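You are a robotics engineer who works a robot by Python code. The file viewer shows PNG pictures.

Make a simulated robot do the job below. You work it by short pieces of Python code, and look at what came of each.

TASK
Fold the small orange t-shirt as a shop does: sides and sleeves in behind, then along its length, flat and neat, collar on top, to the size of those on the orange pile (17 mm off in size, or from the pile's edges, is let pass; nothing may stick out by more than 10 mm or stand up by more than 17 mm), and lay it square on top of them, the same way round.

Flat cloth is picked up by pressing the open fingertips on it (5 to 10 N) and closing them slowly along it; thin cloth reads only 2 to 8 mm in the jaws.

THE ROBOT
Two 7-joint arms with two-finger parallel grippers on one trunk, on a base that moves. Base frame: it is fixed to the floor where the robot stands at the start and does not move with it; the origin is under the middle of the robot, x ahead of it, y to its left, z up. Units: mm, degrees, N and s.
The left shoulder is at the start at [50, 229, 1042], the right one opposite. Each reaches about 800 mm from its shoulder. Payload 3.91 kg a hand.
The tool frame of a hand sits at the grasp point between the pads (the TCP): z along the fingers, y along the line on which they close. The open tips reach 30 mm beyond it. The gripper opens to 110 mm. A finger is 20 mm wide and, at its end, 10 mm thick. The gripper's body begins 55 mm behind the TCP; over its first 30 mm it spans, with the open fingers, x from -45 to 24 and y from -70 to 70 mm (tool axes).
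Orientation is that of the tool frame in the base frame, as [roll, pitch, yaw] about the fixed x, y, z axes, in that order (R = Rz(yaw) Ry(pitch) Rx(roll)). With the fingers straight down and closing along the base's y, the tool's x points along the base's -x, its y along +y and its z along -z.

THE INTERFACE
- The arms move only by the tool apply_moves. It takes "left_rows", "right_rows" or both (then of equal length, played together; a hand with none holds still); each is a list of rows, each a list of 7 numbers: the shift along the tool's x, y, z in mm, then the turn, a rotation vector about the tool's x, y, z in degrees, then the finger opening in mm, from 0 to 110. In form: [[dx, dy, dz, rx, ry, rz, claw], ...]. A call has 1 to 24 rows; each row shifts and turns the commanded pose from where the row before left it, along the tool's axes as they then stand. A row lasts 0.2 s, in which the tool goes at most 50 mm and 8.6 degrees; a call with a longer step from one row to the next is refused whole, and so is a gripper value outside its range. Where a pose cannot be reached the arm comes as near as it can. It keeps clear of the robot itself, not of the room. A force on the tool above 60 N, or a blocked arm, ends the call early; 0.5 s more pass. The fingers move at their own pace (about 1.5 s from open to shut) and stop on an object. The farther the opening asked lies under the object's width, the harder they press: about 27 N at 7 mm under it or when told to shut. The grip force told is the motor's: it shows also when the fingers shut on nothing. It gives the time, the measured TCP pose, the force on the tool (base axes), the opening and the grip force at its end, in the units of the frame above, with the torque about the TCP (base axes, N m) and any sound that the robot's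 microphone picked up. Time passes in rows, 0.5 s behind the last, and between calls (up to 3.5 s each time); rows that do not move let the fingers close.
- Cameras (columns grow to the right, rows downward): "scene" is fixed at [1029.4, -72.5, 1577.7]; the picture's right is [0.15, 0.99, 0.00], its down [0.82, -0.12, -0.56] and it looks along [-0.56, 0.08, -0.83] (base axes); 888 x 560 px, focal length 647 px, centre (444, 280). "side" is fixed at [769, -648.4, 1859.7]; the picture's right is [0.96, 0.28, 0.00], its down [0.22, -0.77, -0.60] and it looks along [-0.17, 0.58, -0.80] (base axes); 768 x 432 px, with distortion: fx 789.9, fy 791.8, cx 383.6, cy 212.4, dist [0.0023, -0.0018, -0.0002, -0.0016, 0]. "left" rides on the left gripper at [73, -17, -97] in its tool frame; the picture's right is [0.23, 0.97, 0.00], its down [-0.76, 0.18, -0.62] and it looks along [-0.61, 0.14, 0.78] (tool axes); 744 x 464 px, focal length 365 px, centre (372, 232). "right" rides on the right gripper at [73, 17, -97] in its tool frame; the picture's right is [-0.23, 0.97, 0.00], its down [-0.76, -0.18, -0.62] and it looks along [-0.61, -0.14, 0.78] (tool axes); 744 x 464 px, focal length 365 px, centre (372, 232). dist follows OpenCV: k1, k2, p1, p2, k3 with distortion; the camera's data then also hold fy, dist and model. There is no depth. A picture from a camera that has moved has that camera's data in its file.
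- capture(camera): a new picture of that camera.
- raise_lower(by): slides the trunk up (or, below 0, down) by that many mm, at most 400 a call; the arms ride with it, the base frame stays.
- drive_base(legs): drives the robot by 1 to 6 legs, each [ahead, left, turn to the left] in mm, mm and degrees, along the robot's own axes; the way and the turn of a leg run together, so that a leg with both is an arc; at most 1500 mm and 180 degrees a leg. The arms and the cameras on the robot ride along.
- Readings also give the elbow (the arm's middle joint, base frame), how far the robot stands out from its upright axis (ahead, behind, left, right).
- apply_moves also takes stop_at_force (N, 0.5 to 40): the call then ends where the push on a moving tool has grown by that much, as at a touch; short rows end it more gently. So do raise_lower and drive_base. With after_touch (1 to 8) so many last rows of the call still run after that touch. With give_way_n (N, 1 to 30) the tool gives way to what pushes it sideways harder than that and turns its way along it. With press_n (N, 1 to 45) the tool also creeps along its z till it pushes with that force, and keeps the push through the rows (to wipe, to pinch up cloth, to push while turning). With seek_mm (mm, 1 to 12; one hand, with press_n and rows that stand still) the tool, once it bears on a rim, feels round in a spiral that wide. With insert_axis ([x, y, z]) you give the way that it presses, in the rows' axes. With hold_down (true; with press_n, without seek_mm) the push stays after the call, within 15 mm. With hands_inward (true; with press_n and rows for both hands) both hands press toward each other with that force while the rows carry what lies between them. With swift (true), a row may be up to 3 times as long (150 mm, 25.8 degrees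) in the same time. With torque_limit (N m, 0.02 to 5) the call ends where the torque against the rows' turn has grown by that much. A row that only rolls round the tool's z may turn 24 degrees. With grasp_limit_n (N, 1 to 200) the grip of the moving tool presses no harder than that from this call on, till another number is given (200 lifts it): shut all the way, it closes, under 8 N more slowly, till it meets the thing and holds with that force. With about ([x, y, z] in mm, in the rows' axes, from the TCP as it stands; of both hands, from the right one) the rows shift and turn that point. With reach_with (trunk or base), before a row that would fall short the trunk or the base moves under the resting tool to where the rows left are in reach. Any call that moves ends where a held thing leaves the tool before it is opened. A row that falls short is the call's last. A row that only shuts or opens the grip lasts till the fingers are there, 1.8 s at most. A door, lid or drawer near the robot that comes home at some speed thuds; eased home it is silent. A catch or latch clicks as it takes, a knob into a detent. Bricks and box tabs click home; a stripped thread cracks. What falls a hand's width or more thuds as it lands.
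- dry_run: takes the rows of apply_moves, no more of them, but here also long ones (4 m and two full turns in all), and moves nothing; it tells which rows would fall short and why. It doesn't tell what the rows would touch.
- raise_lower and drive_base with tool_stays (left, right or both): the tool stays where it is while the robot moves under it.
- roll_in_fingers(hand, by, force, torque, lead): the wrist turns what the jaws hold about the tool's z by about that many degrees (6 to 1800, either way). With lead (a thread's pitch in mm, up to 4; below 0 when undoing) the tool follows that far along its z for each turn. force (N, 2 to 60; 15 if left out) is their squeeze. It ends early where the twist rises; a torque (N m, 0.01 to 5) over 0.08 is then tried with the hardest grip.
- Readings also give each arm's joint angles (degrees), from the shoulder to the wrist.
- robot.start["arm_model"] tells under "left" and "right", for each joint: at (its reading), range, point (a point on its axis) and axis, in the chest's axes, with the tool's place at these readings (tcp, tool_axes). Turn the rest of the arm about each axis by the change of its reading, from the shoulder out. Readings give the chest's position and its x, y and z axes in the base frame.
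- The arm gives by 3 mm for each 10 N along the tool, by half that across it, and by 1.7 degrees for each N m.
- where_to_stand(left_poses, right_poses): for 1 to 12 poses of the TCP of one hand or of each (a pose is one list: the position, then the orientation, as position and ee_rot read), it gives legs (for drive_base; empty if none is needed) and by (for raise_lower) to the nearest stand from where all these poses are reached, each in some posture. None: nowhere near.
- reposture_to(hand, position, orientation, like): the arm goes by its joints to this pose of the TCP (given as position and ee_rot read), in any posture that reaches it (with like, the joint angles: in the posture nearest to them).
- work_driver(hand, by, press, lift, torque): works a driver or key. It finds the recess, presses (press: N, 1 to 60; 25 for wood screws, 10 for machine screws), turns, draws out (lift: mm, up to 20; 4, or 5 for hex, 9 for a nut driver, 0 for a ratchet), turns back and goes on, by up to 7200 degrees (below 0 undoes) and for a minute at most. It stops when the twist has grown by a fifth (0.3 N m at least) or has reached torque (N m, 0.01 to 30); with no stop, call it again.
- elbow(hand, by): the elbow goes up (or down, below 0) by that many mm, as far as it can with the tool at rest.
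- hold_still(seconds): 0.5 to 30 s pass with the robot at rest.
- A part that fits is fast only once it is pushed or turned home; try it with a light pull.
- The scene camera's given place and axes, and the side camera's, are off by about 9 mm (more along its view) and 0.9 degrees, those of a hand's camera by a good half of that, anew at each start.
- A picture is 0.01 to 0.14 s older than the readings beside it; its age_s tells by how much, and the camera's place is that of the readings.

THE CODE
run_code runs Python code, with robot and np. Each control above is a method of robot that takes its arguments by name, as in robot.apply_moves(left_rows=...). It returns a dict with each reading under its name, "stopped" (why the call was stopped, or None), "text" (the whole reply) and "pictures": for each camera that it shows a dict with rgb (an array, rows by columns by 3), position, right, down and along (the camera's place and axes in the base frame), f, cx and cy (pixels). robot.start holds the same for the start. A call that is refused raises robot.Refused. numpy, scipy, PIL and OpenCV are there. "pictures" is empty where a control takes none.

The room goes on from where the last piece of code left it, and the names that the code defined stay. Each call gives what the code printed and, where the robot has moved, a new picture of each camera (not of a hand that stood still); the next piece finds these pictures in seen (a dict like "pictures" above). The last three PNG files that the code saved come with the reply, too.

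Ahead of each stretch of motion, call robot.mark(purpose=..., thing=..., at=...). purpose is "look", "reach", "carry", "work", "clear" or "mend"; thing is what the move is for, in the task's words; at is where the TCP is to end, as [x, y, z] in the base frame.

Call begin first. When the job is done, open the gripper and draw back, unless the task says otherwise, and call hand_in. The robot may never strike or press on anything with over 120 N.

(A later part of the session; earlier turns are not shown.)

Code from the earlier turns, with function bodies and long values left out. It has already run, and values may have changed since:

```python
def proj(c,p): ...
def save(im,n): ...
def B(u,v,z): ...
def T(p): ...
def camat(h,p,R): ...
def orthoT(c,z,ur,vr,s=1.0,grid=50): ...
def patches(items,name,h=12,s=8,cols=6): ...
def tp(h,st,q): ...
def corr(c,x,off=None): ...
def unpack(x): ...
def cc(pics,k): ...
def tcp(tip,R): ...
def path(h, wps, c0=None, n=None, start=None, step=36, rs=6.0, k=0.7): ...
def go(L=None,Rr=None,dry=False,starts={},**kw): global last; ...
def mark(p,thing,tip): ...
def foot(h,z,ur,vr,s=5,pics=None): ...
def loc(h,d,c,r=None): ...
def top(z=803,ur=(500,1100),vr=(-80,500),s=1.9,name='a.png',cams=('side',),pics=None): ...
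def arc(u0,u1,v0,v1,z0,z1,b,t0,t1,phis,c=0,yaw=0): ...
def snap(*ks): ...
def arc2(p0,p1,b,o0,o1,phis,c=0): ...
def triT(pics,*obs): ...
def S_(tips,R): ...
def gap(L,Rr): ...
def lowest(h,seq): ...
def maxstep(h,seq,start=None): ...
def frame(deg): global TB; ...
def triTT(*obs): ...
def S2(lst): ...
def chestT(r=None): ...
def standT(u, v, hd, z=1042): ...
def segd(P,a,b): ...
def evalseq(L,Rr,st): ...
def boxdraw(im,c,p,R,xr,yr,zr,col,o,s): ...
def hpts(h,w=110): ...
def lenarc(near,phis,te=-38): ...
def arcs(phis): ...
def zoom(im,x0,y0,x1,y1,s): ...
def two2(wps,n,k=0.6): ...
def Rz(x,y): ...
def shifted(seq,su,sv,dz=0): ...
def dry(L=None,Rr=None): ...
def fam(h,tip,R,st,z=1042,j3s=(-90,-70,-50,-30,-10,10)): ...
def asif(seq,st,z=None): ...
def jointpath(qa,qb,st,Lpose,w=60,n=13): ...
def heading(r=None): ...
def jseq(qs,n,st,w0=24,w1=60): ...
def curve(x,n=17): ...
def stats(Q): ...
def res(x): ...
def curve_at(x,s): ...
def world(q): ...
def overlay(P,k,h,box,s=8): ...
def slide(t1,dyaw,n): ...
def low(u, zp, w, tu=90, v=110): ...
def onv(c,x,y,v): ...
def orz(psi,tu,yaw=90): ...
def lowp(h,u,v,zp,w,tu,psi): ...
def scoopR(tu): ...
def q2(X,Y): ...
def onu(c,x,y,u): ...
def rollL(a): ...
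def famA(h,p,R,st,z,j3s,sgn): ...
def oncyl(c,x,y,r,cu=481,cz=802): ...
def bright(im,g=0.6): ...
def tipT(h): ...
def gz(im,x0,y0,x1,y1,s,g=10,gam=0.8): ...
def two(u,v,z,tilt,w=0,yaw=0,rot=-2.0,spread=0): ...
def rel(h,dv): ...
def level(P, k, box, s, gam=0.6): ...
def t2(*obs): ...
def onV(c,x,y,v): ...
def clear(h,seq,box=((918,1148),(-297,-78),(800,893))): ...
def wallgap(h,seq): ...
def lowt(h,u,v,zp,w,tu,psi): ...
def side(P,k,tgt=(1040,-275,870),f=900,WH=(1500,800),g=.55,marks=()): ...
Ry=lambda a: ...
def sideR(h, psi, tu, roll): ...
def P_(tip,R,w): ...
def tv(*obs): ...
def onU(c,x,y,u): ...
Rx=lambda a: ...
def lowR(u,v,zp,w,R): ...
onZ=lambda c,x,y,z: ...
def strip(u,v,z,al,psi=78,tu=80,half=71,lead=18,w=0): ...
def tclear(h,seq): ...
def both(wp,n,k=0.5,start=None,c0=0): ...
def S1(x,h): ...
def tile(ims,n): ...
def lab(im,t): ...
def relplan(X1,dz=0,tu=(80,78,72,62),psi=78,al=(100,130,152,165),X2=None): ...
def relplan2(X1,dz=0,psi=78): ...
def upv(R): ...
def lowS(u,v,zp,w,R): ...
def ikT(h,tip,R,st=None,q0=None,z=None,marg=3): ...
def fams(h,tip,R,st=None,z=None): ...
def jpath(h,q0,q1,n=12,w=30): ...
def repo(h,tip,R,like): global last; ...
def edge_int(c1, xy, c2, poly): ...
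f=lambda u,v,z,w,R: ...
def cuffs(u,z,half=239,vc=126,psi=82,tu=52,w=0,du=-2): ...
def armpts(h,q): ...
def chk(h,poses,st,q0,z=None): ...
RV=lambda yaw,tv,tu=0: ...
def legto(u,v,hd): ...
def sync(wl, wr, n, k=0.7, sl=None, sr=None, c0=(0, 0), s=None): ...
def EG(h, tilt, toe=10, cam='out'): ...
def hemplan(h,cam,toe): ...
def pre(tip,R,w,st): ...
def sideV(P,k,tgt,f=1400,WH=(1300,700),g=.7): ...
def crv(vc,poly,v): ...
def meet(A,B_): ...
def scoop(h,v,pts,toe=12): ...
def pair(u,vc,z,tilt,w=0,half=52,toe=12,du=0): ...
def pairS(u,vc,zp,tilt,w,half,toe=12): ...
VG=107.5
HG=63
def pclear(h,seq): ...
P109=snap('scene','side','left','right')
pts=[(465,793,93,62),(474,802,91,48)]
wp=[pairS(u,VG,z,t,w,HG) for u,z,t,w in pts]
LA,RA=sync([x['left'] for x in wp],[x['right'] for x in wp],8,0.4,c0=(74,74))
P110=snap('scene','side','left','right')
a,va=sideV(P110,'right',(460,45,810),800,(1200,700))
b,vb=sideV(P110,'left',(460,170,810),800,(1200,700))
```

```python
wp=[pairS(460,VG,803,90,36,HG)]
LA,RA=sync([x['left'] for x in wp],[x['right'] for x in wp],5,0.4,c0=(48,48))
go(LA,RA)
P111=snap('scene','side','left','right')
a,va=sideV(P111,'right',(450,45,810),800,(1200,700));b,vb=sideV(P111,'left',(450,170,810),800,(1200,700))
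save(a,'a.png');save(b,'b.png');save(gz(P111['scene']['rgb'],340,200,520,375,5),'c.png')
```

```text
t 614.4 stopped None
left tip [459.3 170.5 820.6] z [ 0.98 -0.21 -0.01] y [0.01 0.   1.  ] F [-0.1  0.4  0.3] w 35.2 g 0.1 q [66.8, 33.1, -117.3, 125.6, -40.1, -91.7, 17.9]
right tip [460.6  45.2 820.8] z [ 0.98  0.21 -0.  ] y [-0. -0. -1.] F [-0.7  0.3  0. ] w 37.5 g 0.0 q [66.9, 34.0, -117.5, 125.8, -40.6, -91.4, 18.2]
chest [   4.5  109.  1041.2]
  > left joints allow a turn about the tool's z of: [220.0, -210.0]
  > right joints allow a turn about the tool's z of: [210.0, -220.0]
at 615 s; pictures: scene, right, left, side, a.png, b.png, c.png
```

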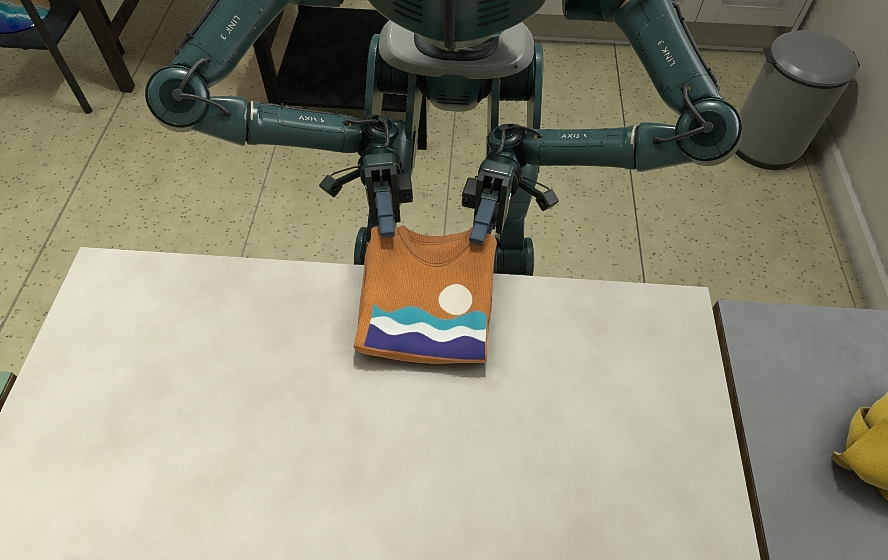

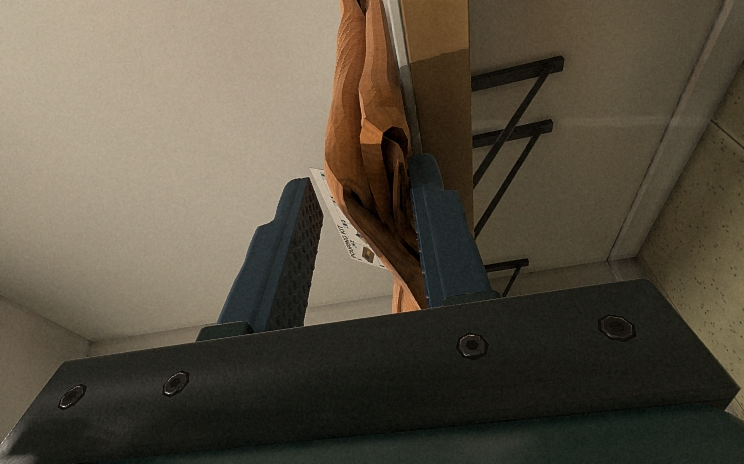

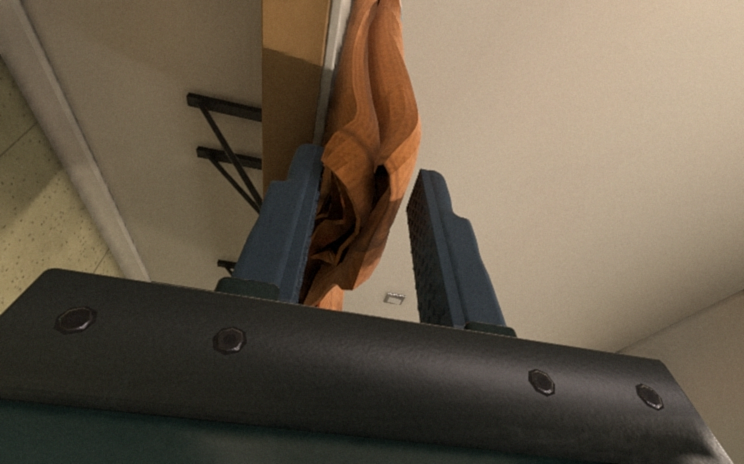

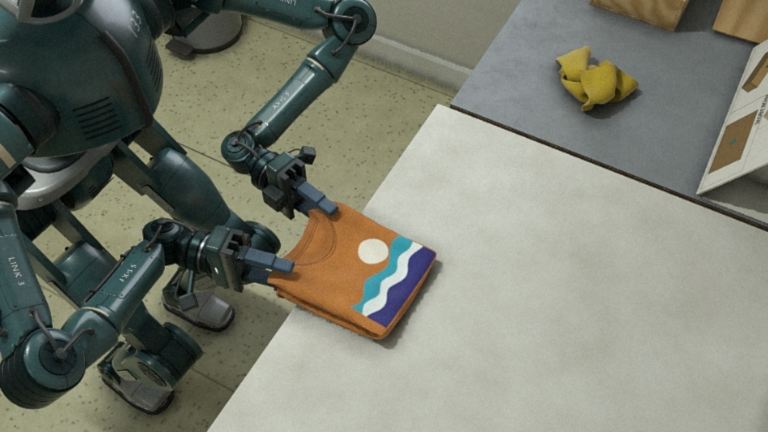

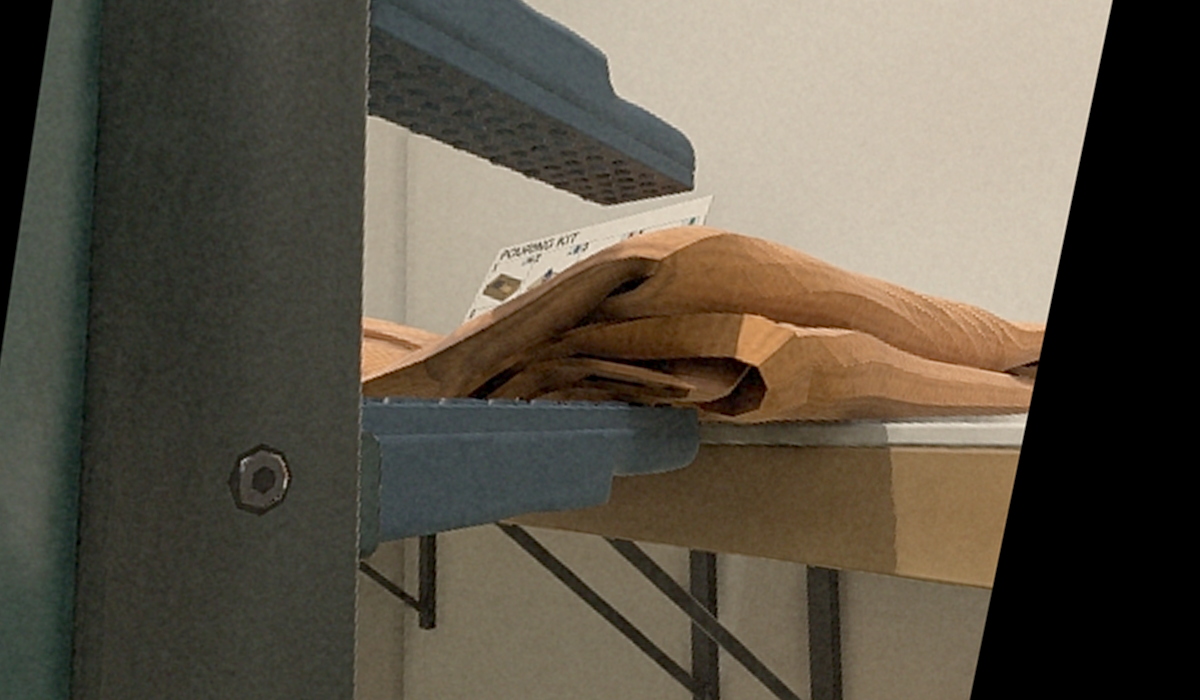

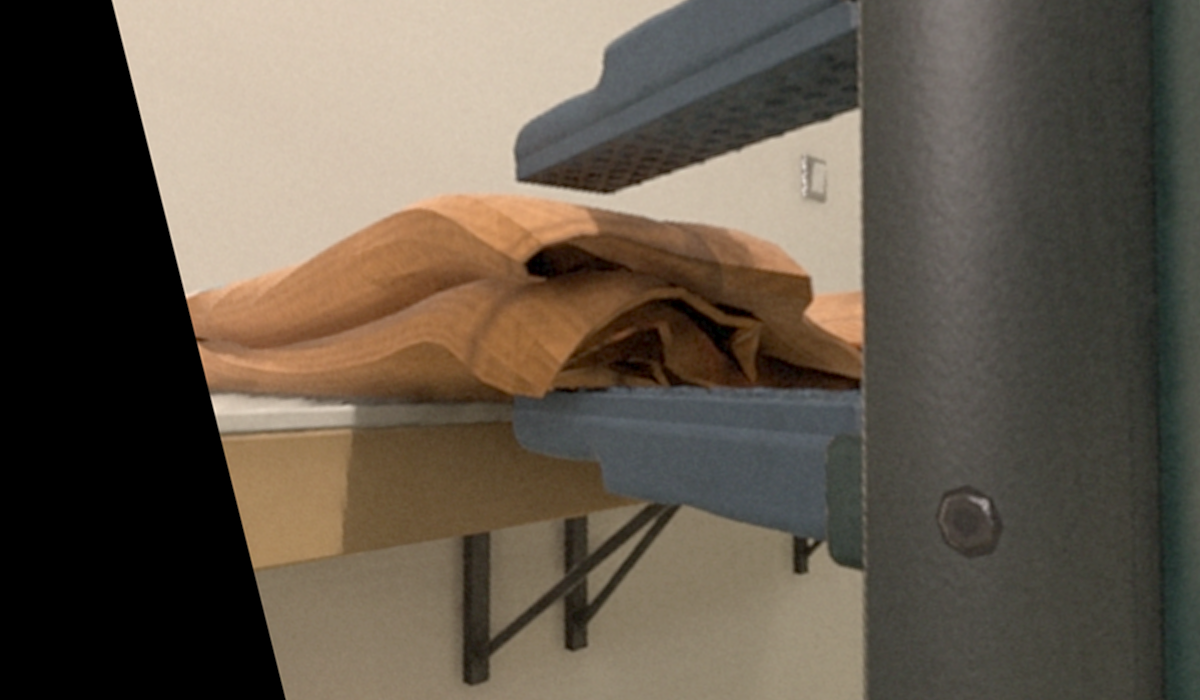

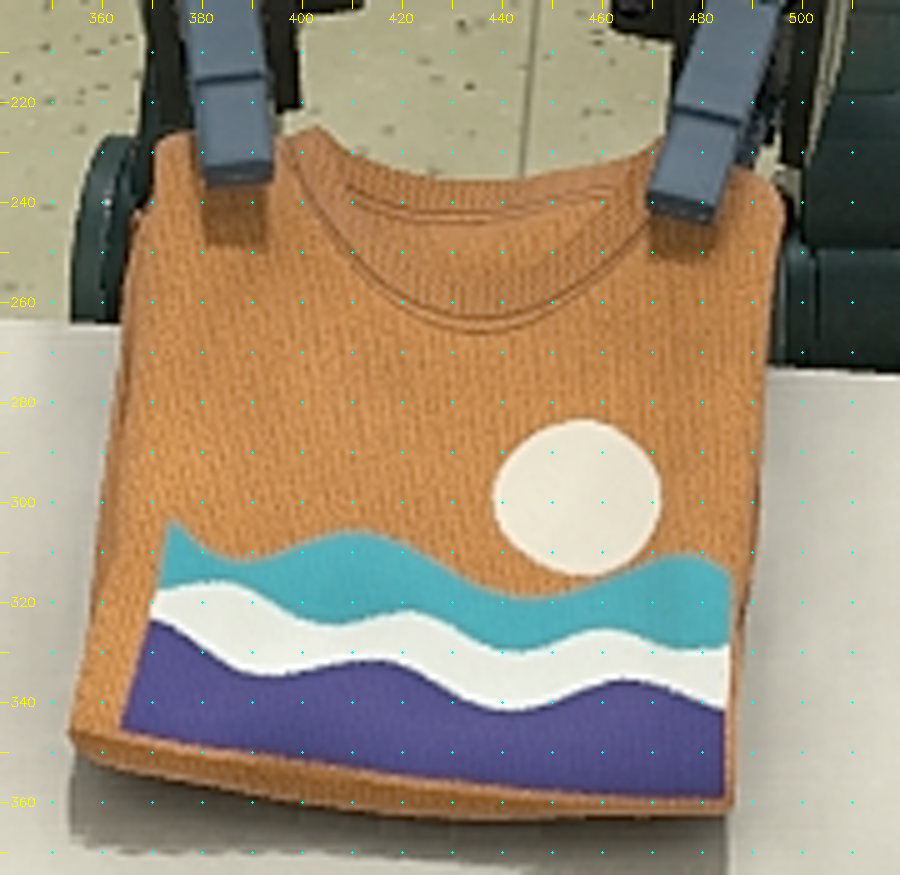

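```python
a,va=sideV(P111,'right',(448,45,810),1700,(1400,700),0.55);b,vb=sideV(P111,'left',(445,170,812),1700,(1400,700),0.55)
save(a,'a.png');save(b,'b.png')
b0,_=sideV(P110,'left',(459,170,812),1700,(1400,700),0.55);b1,_=sideV(P109,'left',(447,170,792),1700,(1400,700),0.55)
save(np.vstack([b1,b0]),'c.png')
print(T(va['position']),T(vb['position']))
```

```text
[352.67 -54.33 799.61] [352.73 266.06 807.29]
at 615 s; pictures: a.png, b.png, c.png
```

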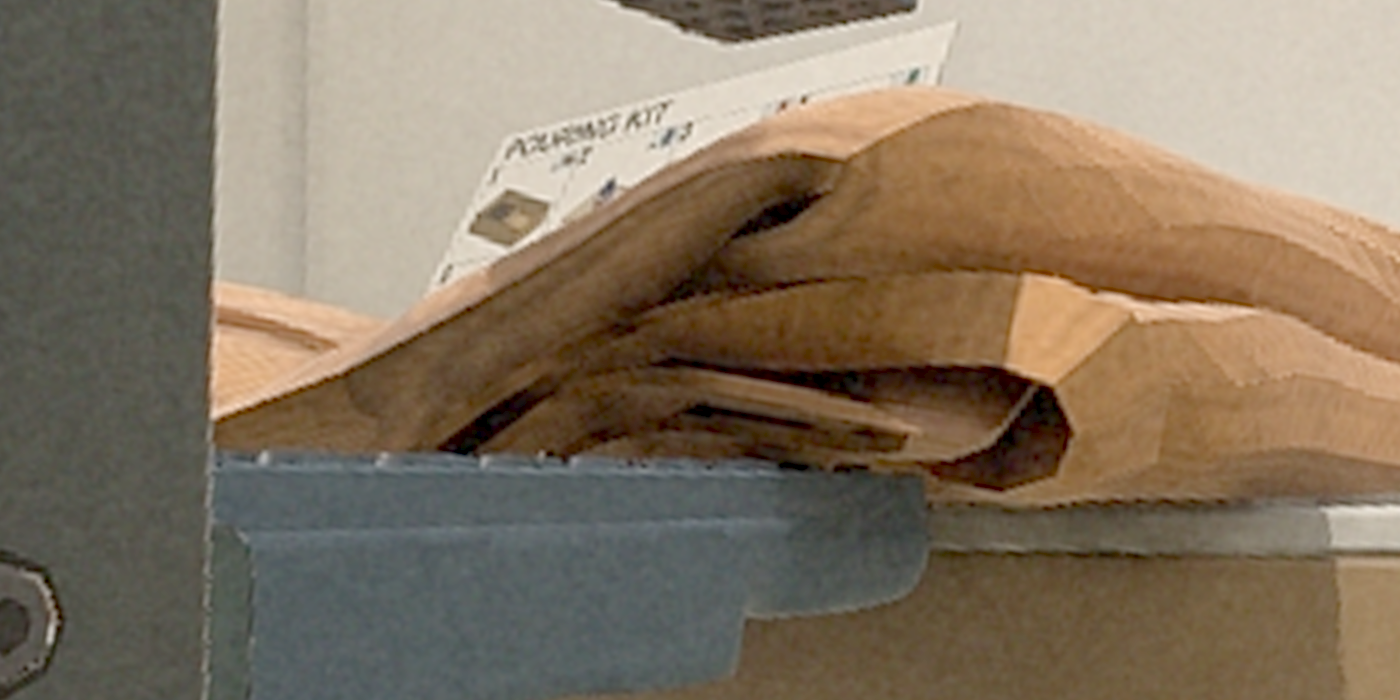

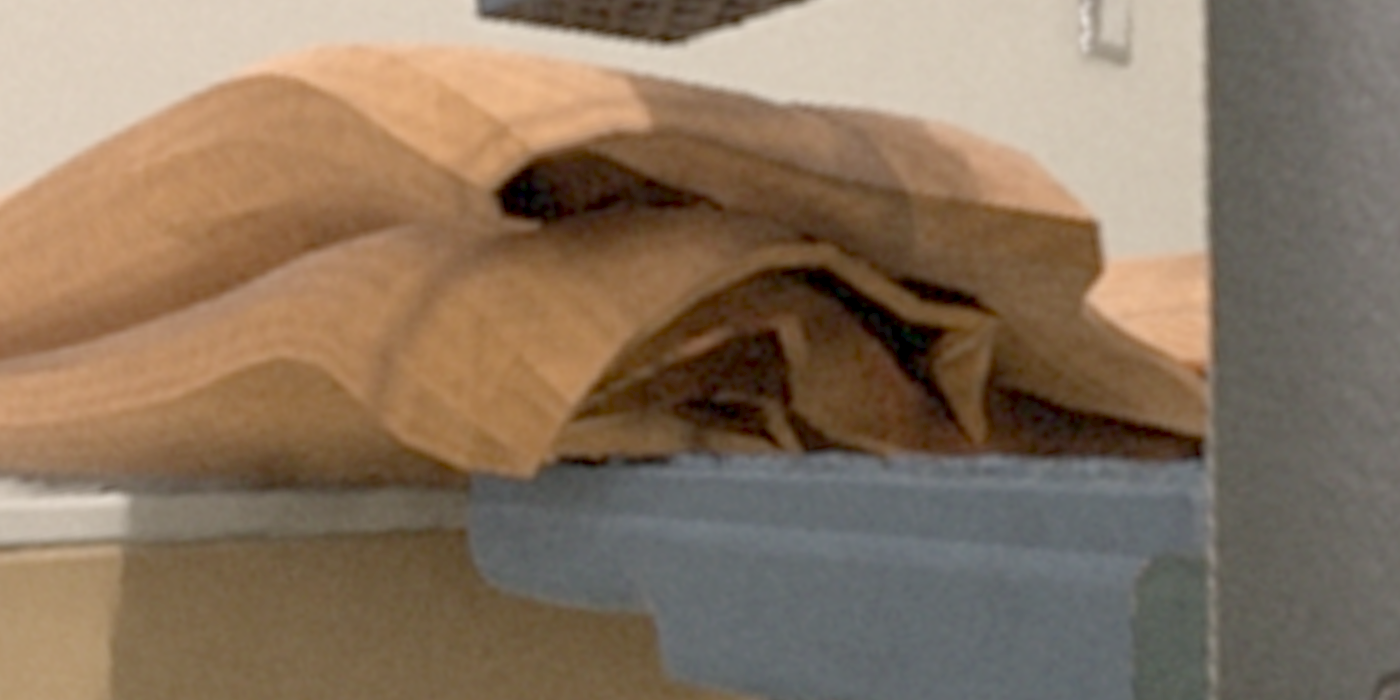

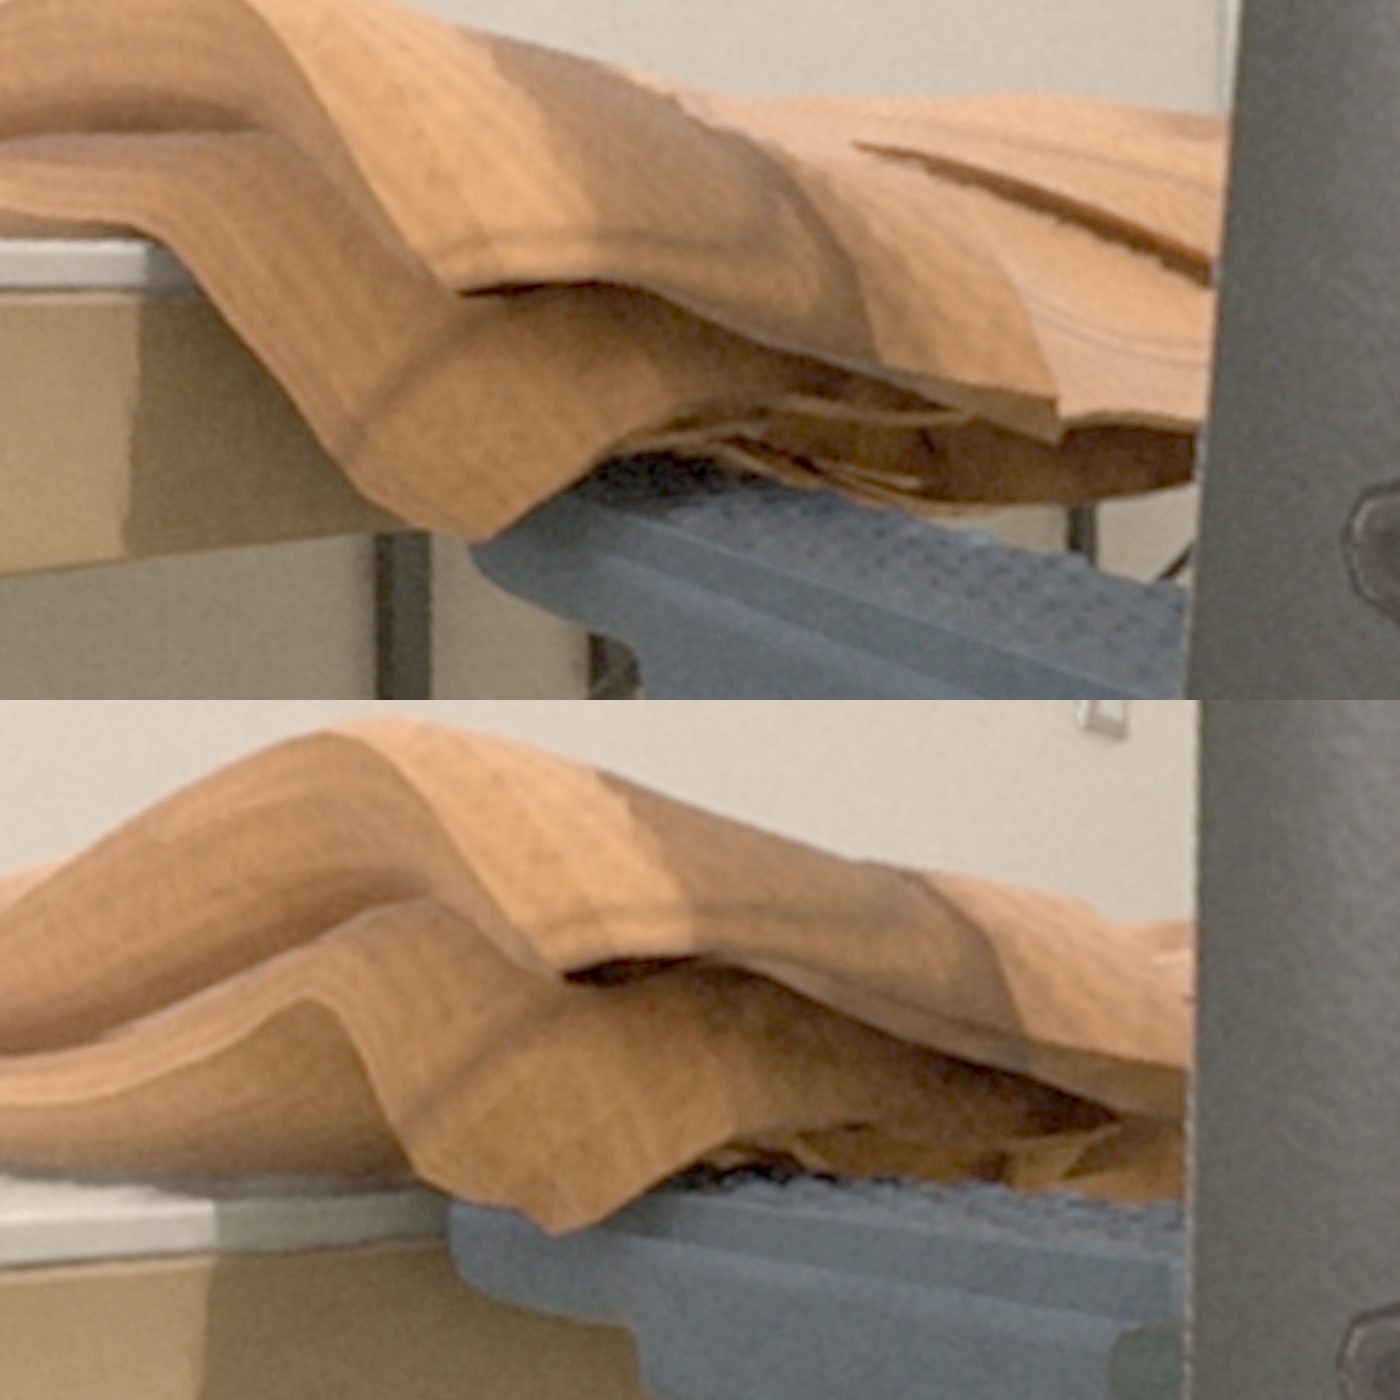

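```python
wp=[pairS(451,VG,803,91,38,HG)]
LA,RA=sync([x['left'] for x in wp],[x['right'] for x in wp],4,0.4,c0=(36,36))
LA=[(p,R,36) for p,R,w in LA];RA=[(p,R,36) for p,R,w in RA]
go(LA,RA)
P112=snap('scene','side','left','right')
a,va=sideV(P112,'right',(439,45,810),1400,(1400,700),0.55);b,vb=sideV(P112,'left',(436,170,812),1400,(1400,700),0.55)
save(a,'a.png');save(b,'b.png');save(gz(P112['scene']['rgb'],340,200,520,375,5),'c.png')
```

```text
t 615.6 stopped None
left tip [450.5 170.1 821.7] z [ 0.98 -0.21  0.02] y [-0.02 -0.    1.  ] F [0.2 0.1 0.5] w 35.2 g 0.0 q [65.8, 32.6, -118.2, 125.8, -43.0, -93.6, 17.3]
right tip [450.5  44.6 822.7] z [0.98 0.21 0.02] y [ 0.02 -0.   -1.  ] F [-0.2 -0.  -0.2] w 37.5 g 0.1 q [65.8, 33.9, -118.3, 126.6, -43.3, -93.2, 17.5]
chest [   4.4  108.9 1041.2]
  > left joints allow a turn about the tool's z of: [220.0, -200.0]
  > right joints allow a turn about the tool's z of: [200.0, -210.0]
at 616 s; pictures: scene, right, left, side, a.png, b.png, c.png
```

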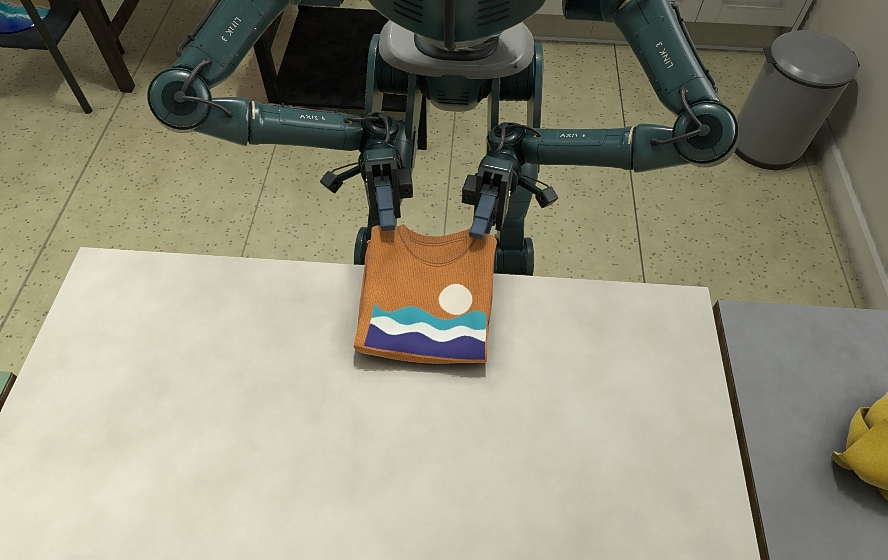

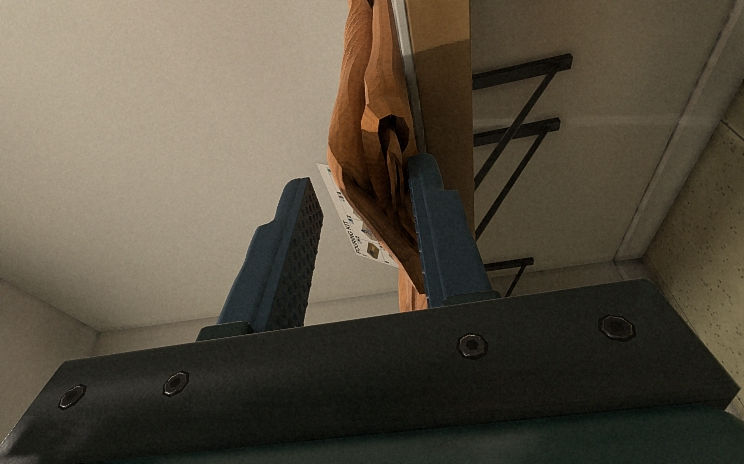

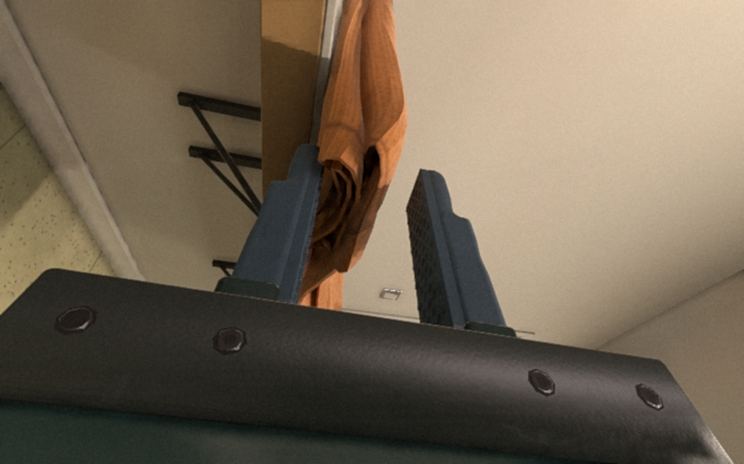

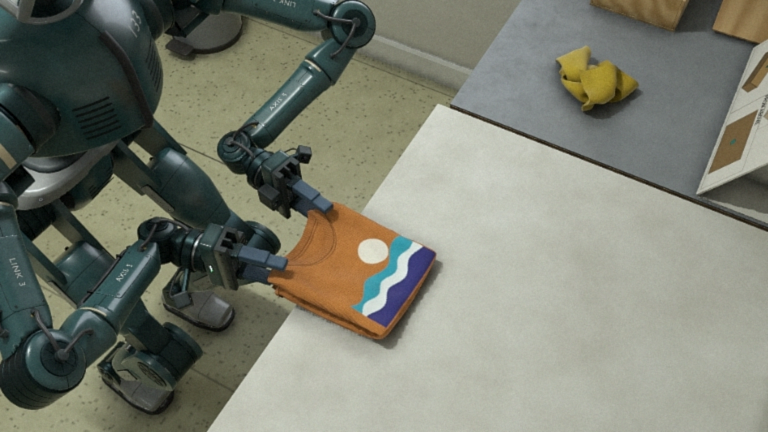

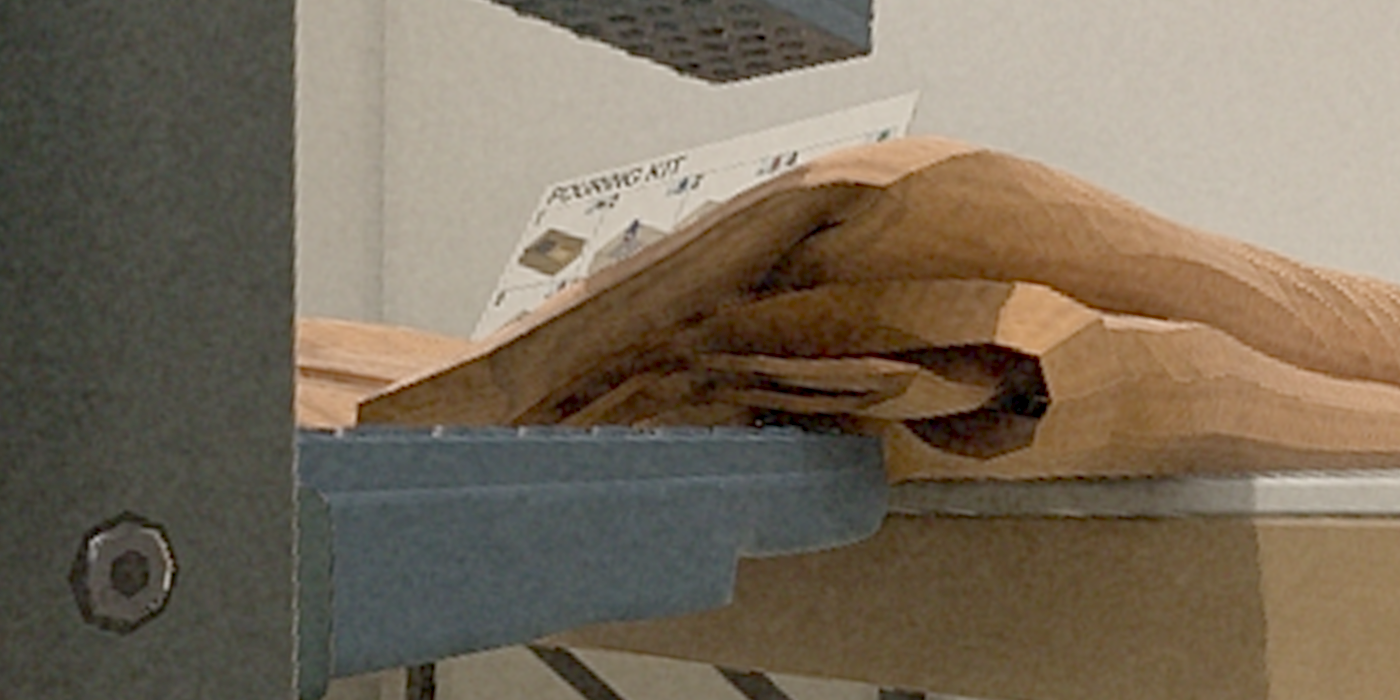

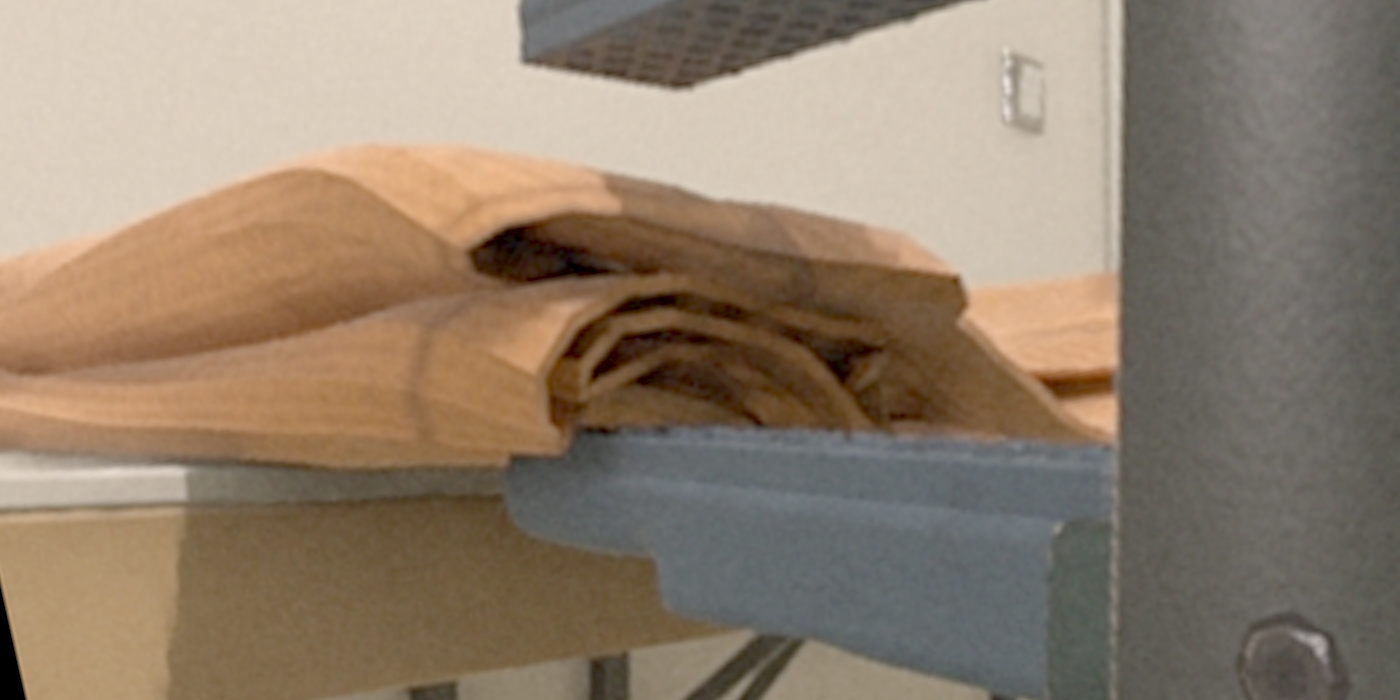

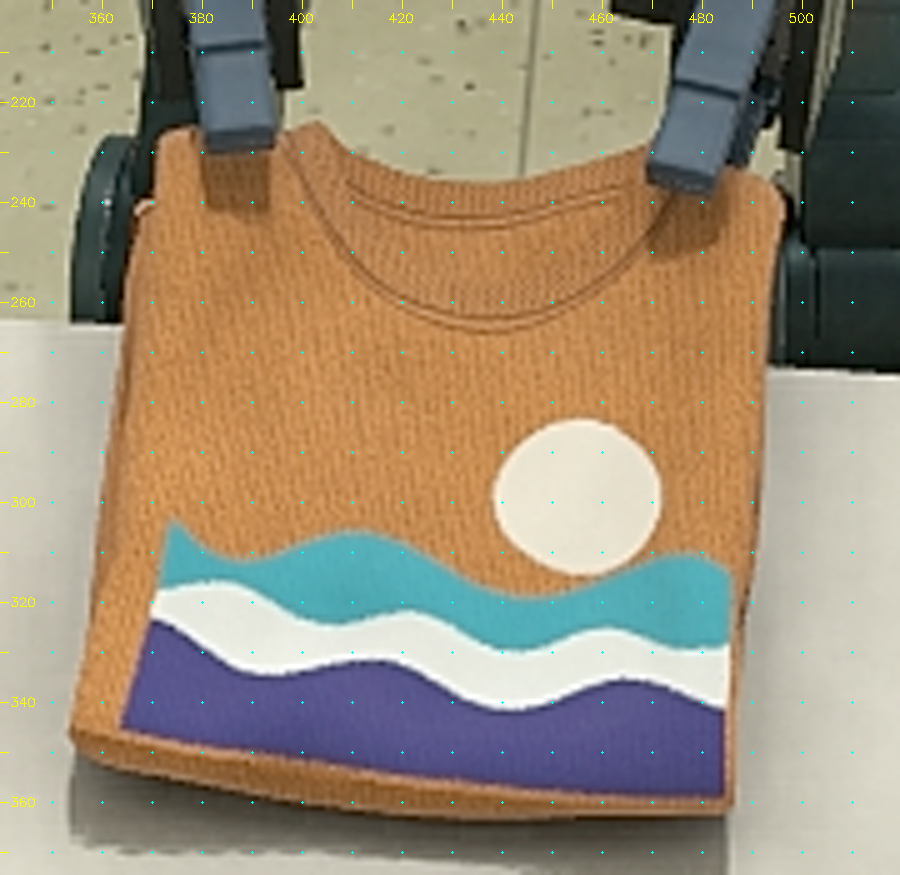

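```python
ops=[pairS(452,VG,803.5,90,28,HG),pairS(453,VG,804,90,20,HG),pairS(453,VG,805,90,12,HG)]
LA=[S1(x,'left') for x in ops];RA=[S1(x,'right') for x in ops]
xe=pair(453,VG,810,90,0,HG)
LA+=[S1(xe,'left')]*3;RA+=[S1(xe,'right')]*3
mark('reach','small orange t-shirt',(453,VG,810))
go(LA,RA)
P113=snap('scene','side','left','right')
a,va=sideV(P113,'right',(442,45,810),1200,(1400,700),0.55);b,vb=sideV(P113,'left',(440,170,812),1200,(1400,700),0.55)
save(a,'a.png');save(b,'b.png');save(gz(P113['scene']['rgb'],340,200,520,375,5),'c.png')
```

```text
t 617.6 stopped None
left tip [453.2 171.2 810.2] z [ 0.98 -0.21 -0.  ] y [ 0. -0.  1.] F [-0.2  0.3  0.7] w 7.1 g 15.4 q [64.9, 32.8, -118.1, 124.6, -42.3, -92.3, 18.3]
right tip [452.5  44.6 809.8] z [ 0.98  0.2  -0.  ] y [-0. -0. -1.] F [-0.3 -0.3  0.1] w 6.4 g 21.4 q [64.6, 33.5, -118.0, 125.0, -42.7, -92.7, 18.3]
chest [   4.4  108.9 1041.2]
  > left joints allow a turn about the tool's z of: [220.0, -200.0]
  > right joints allow a turn about the tool's z of: [200.0, -220.0]
at 618 s; pictures: scene, right, left, side, a.png, b.png, c.png
```

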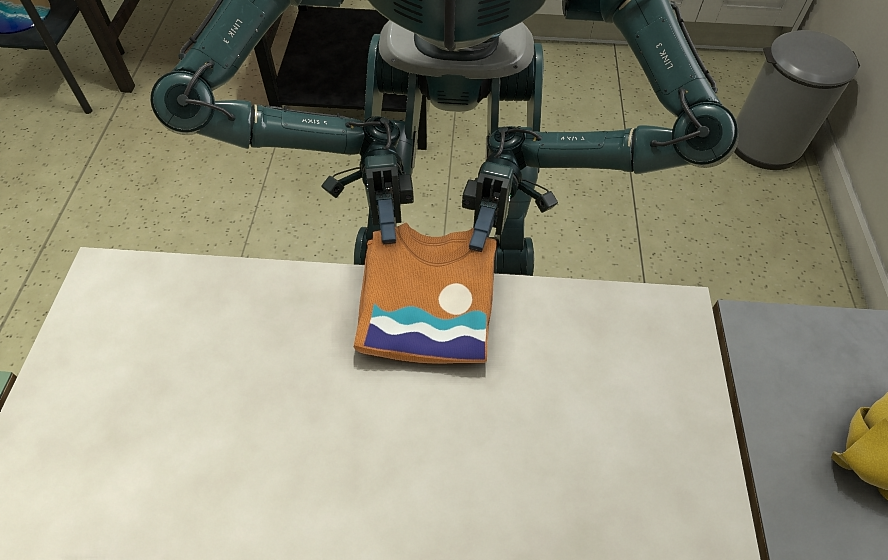

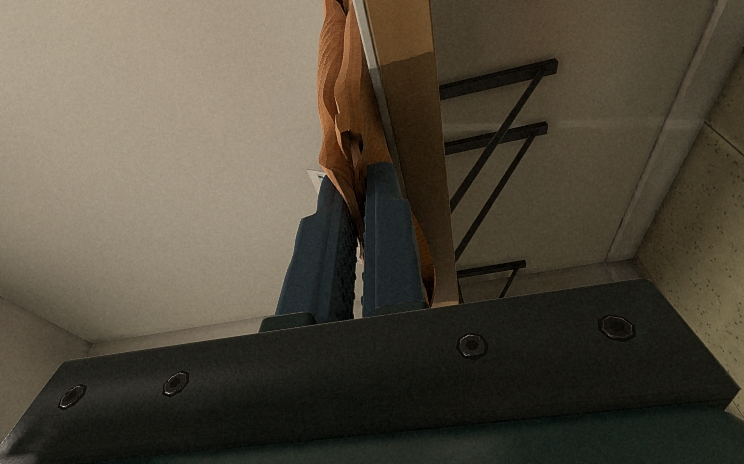

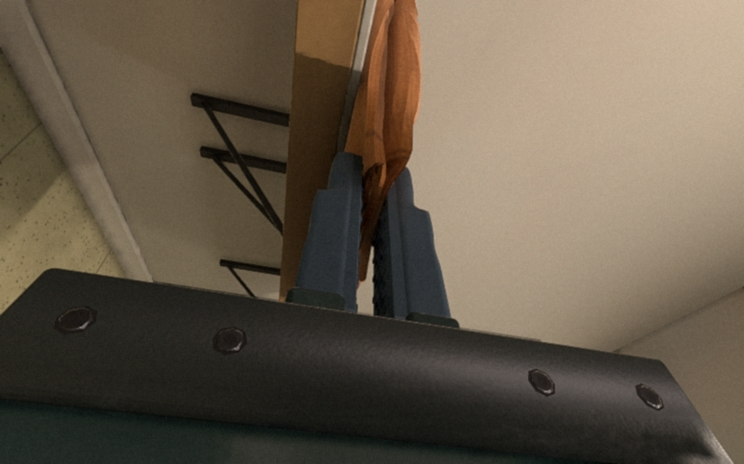

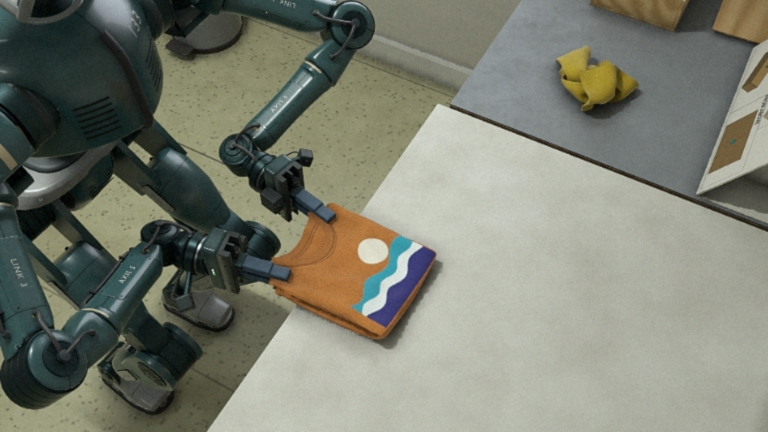

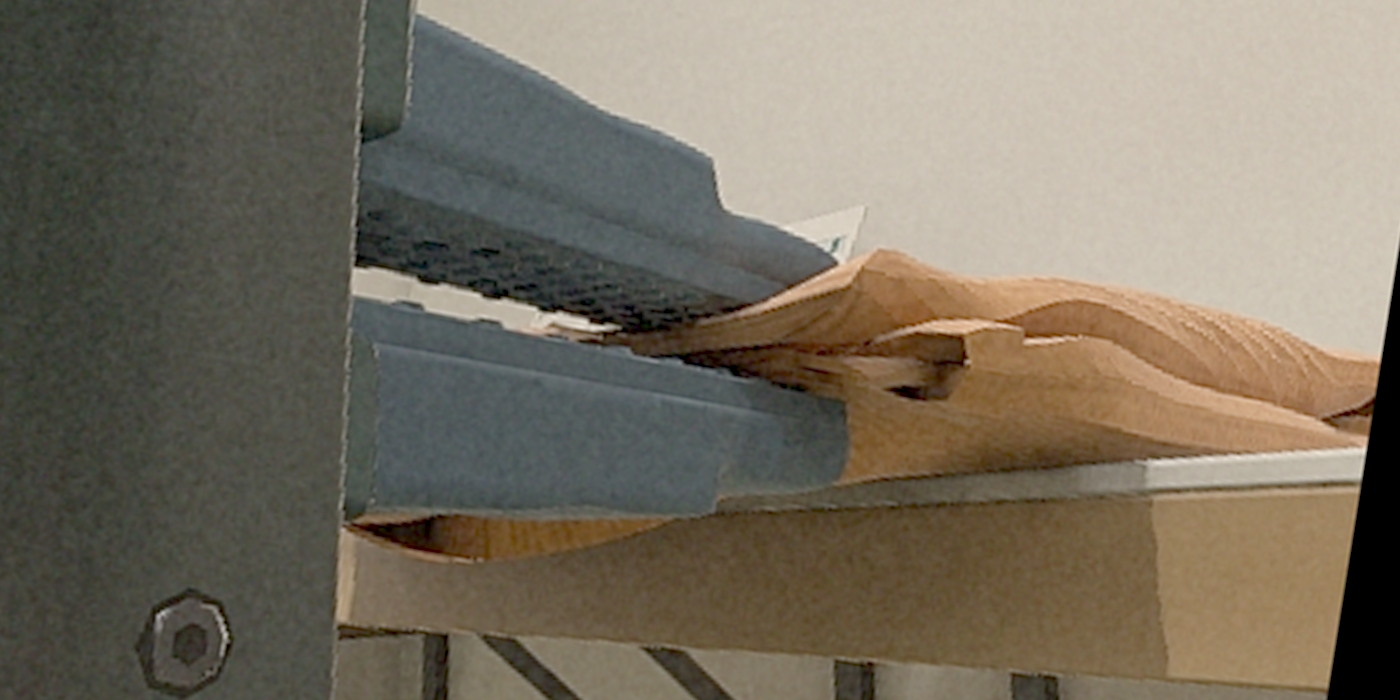

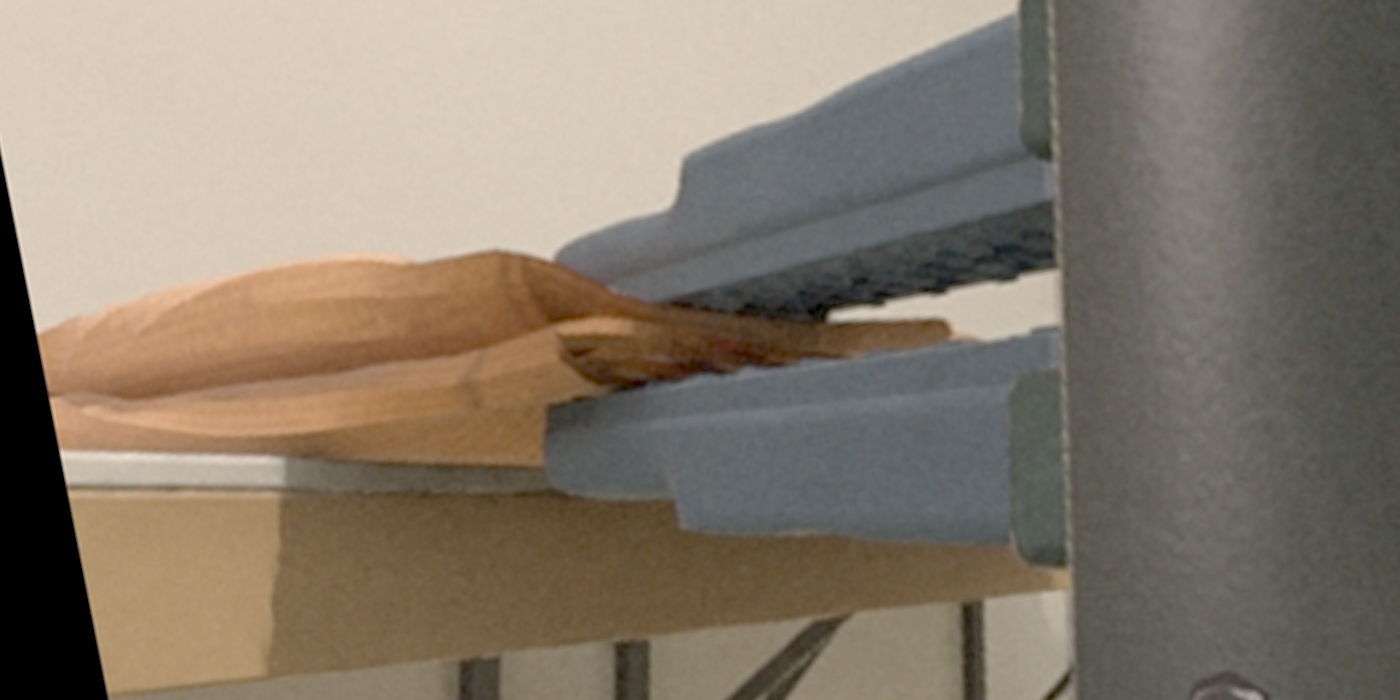

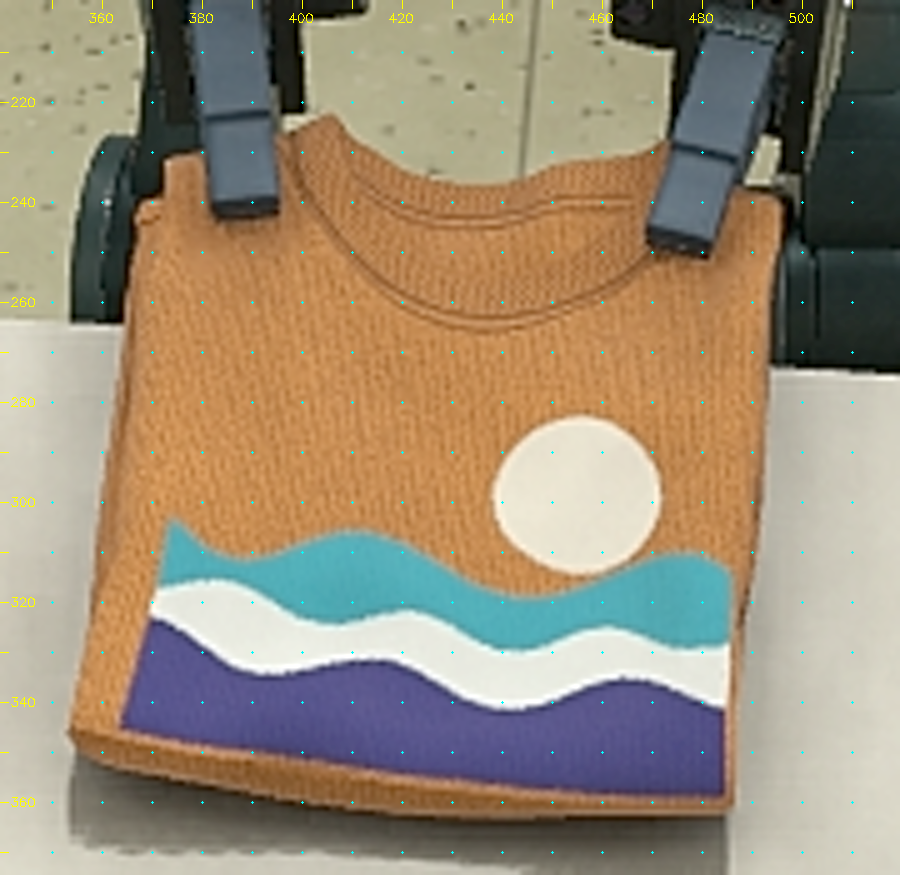

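```python
S=cc(P113,'scene');D=cc(P113,'side')
save(gz(P113['side']['rgb'],250,185,450,350,6),'a.png')
o=orthoT(S,814,(390,670),(-20,240),3.2,20);save(o if isinstance(o,np.ndarray) else o[0],'b.png')
for n,xy in dict(ctipR=(406,222.5),hemR=(367,241),shR=(373,231),shL=(495,239)).items(): print(n,[onZ(S,*xy,z) for z in(808,814,820)])
print('tips in scene',proj(S,B(453,171,823)),proj(S,B(452.5,44.6,823)))
```

```text
ctipR [array([405.3,  65.2, 808. ]), array([410.1,  65.9, 814. ]), array([414.9,  66.6, 820. ])]
hemR [array([445.1,  11.4, 808. ]), array([449.6,  12.5, 814. ]), array([454.1,  13.7, 820. ])]
shR [array([425.7,  17.7, 808. ]), array([430.3,  18.8, 814. ]), array([435. ,  19.9, 820. ])]
shL [array([425.5, 200.3, 808. ]), array([430.2, 200. , 814. ]), array([434.8, 199.6, 820. ])]
tips in scene [[475.03 246.37]] [[388.15 240.3 ]]
at 618 s; pictures: a.png, b.png
```

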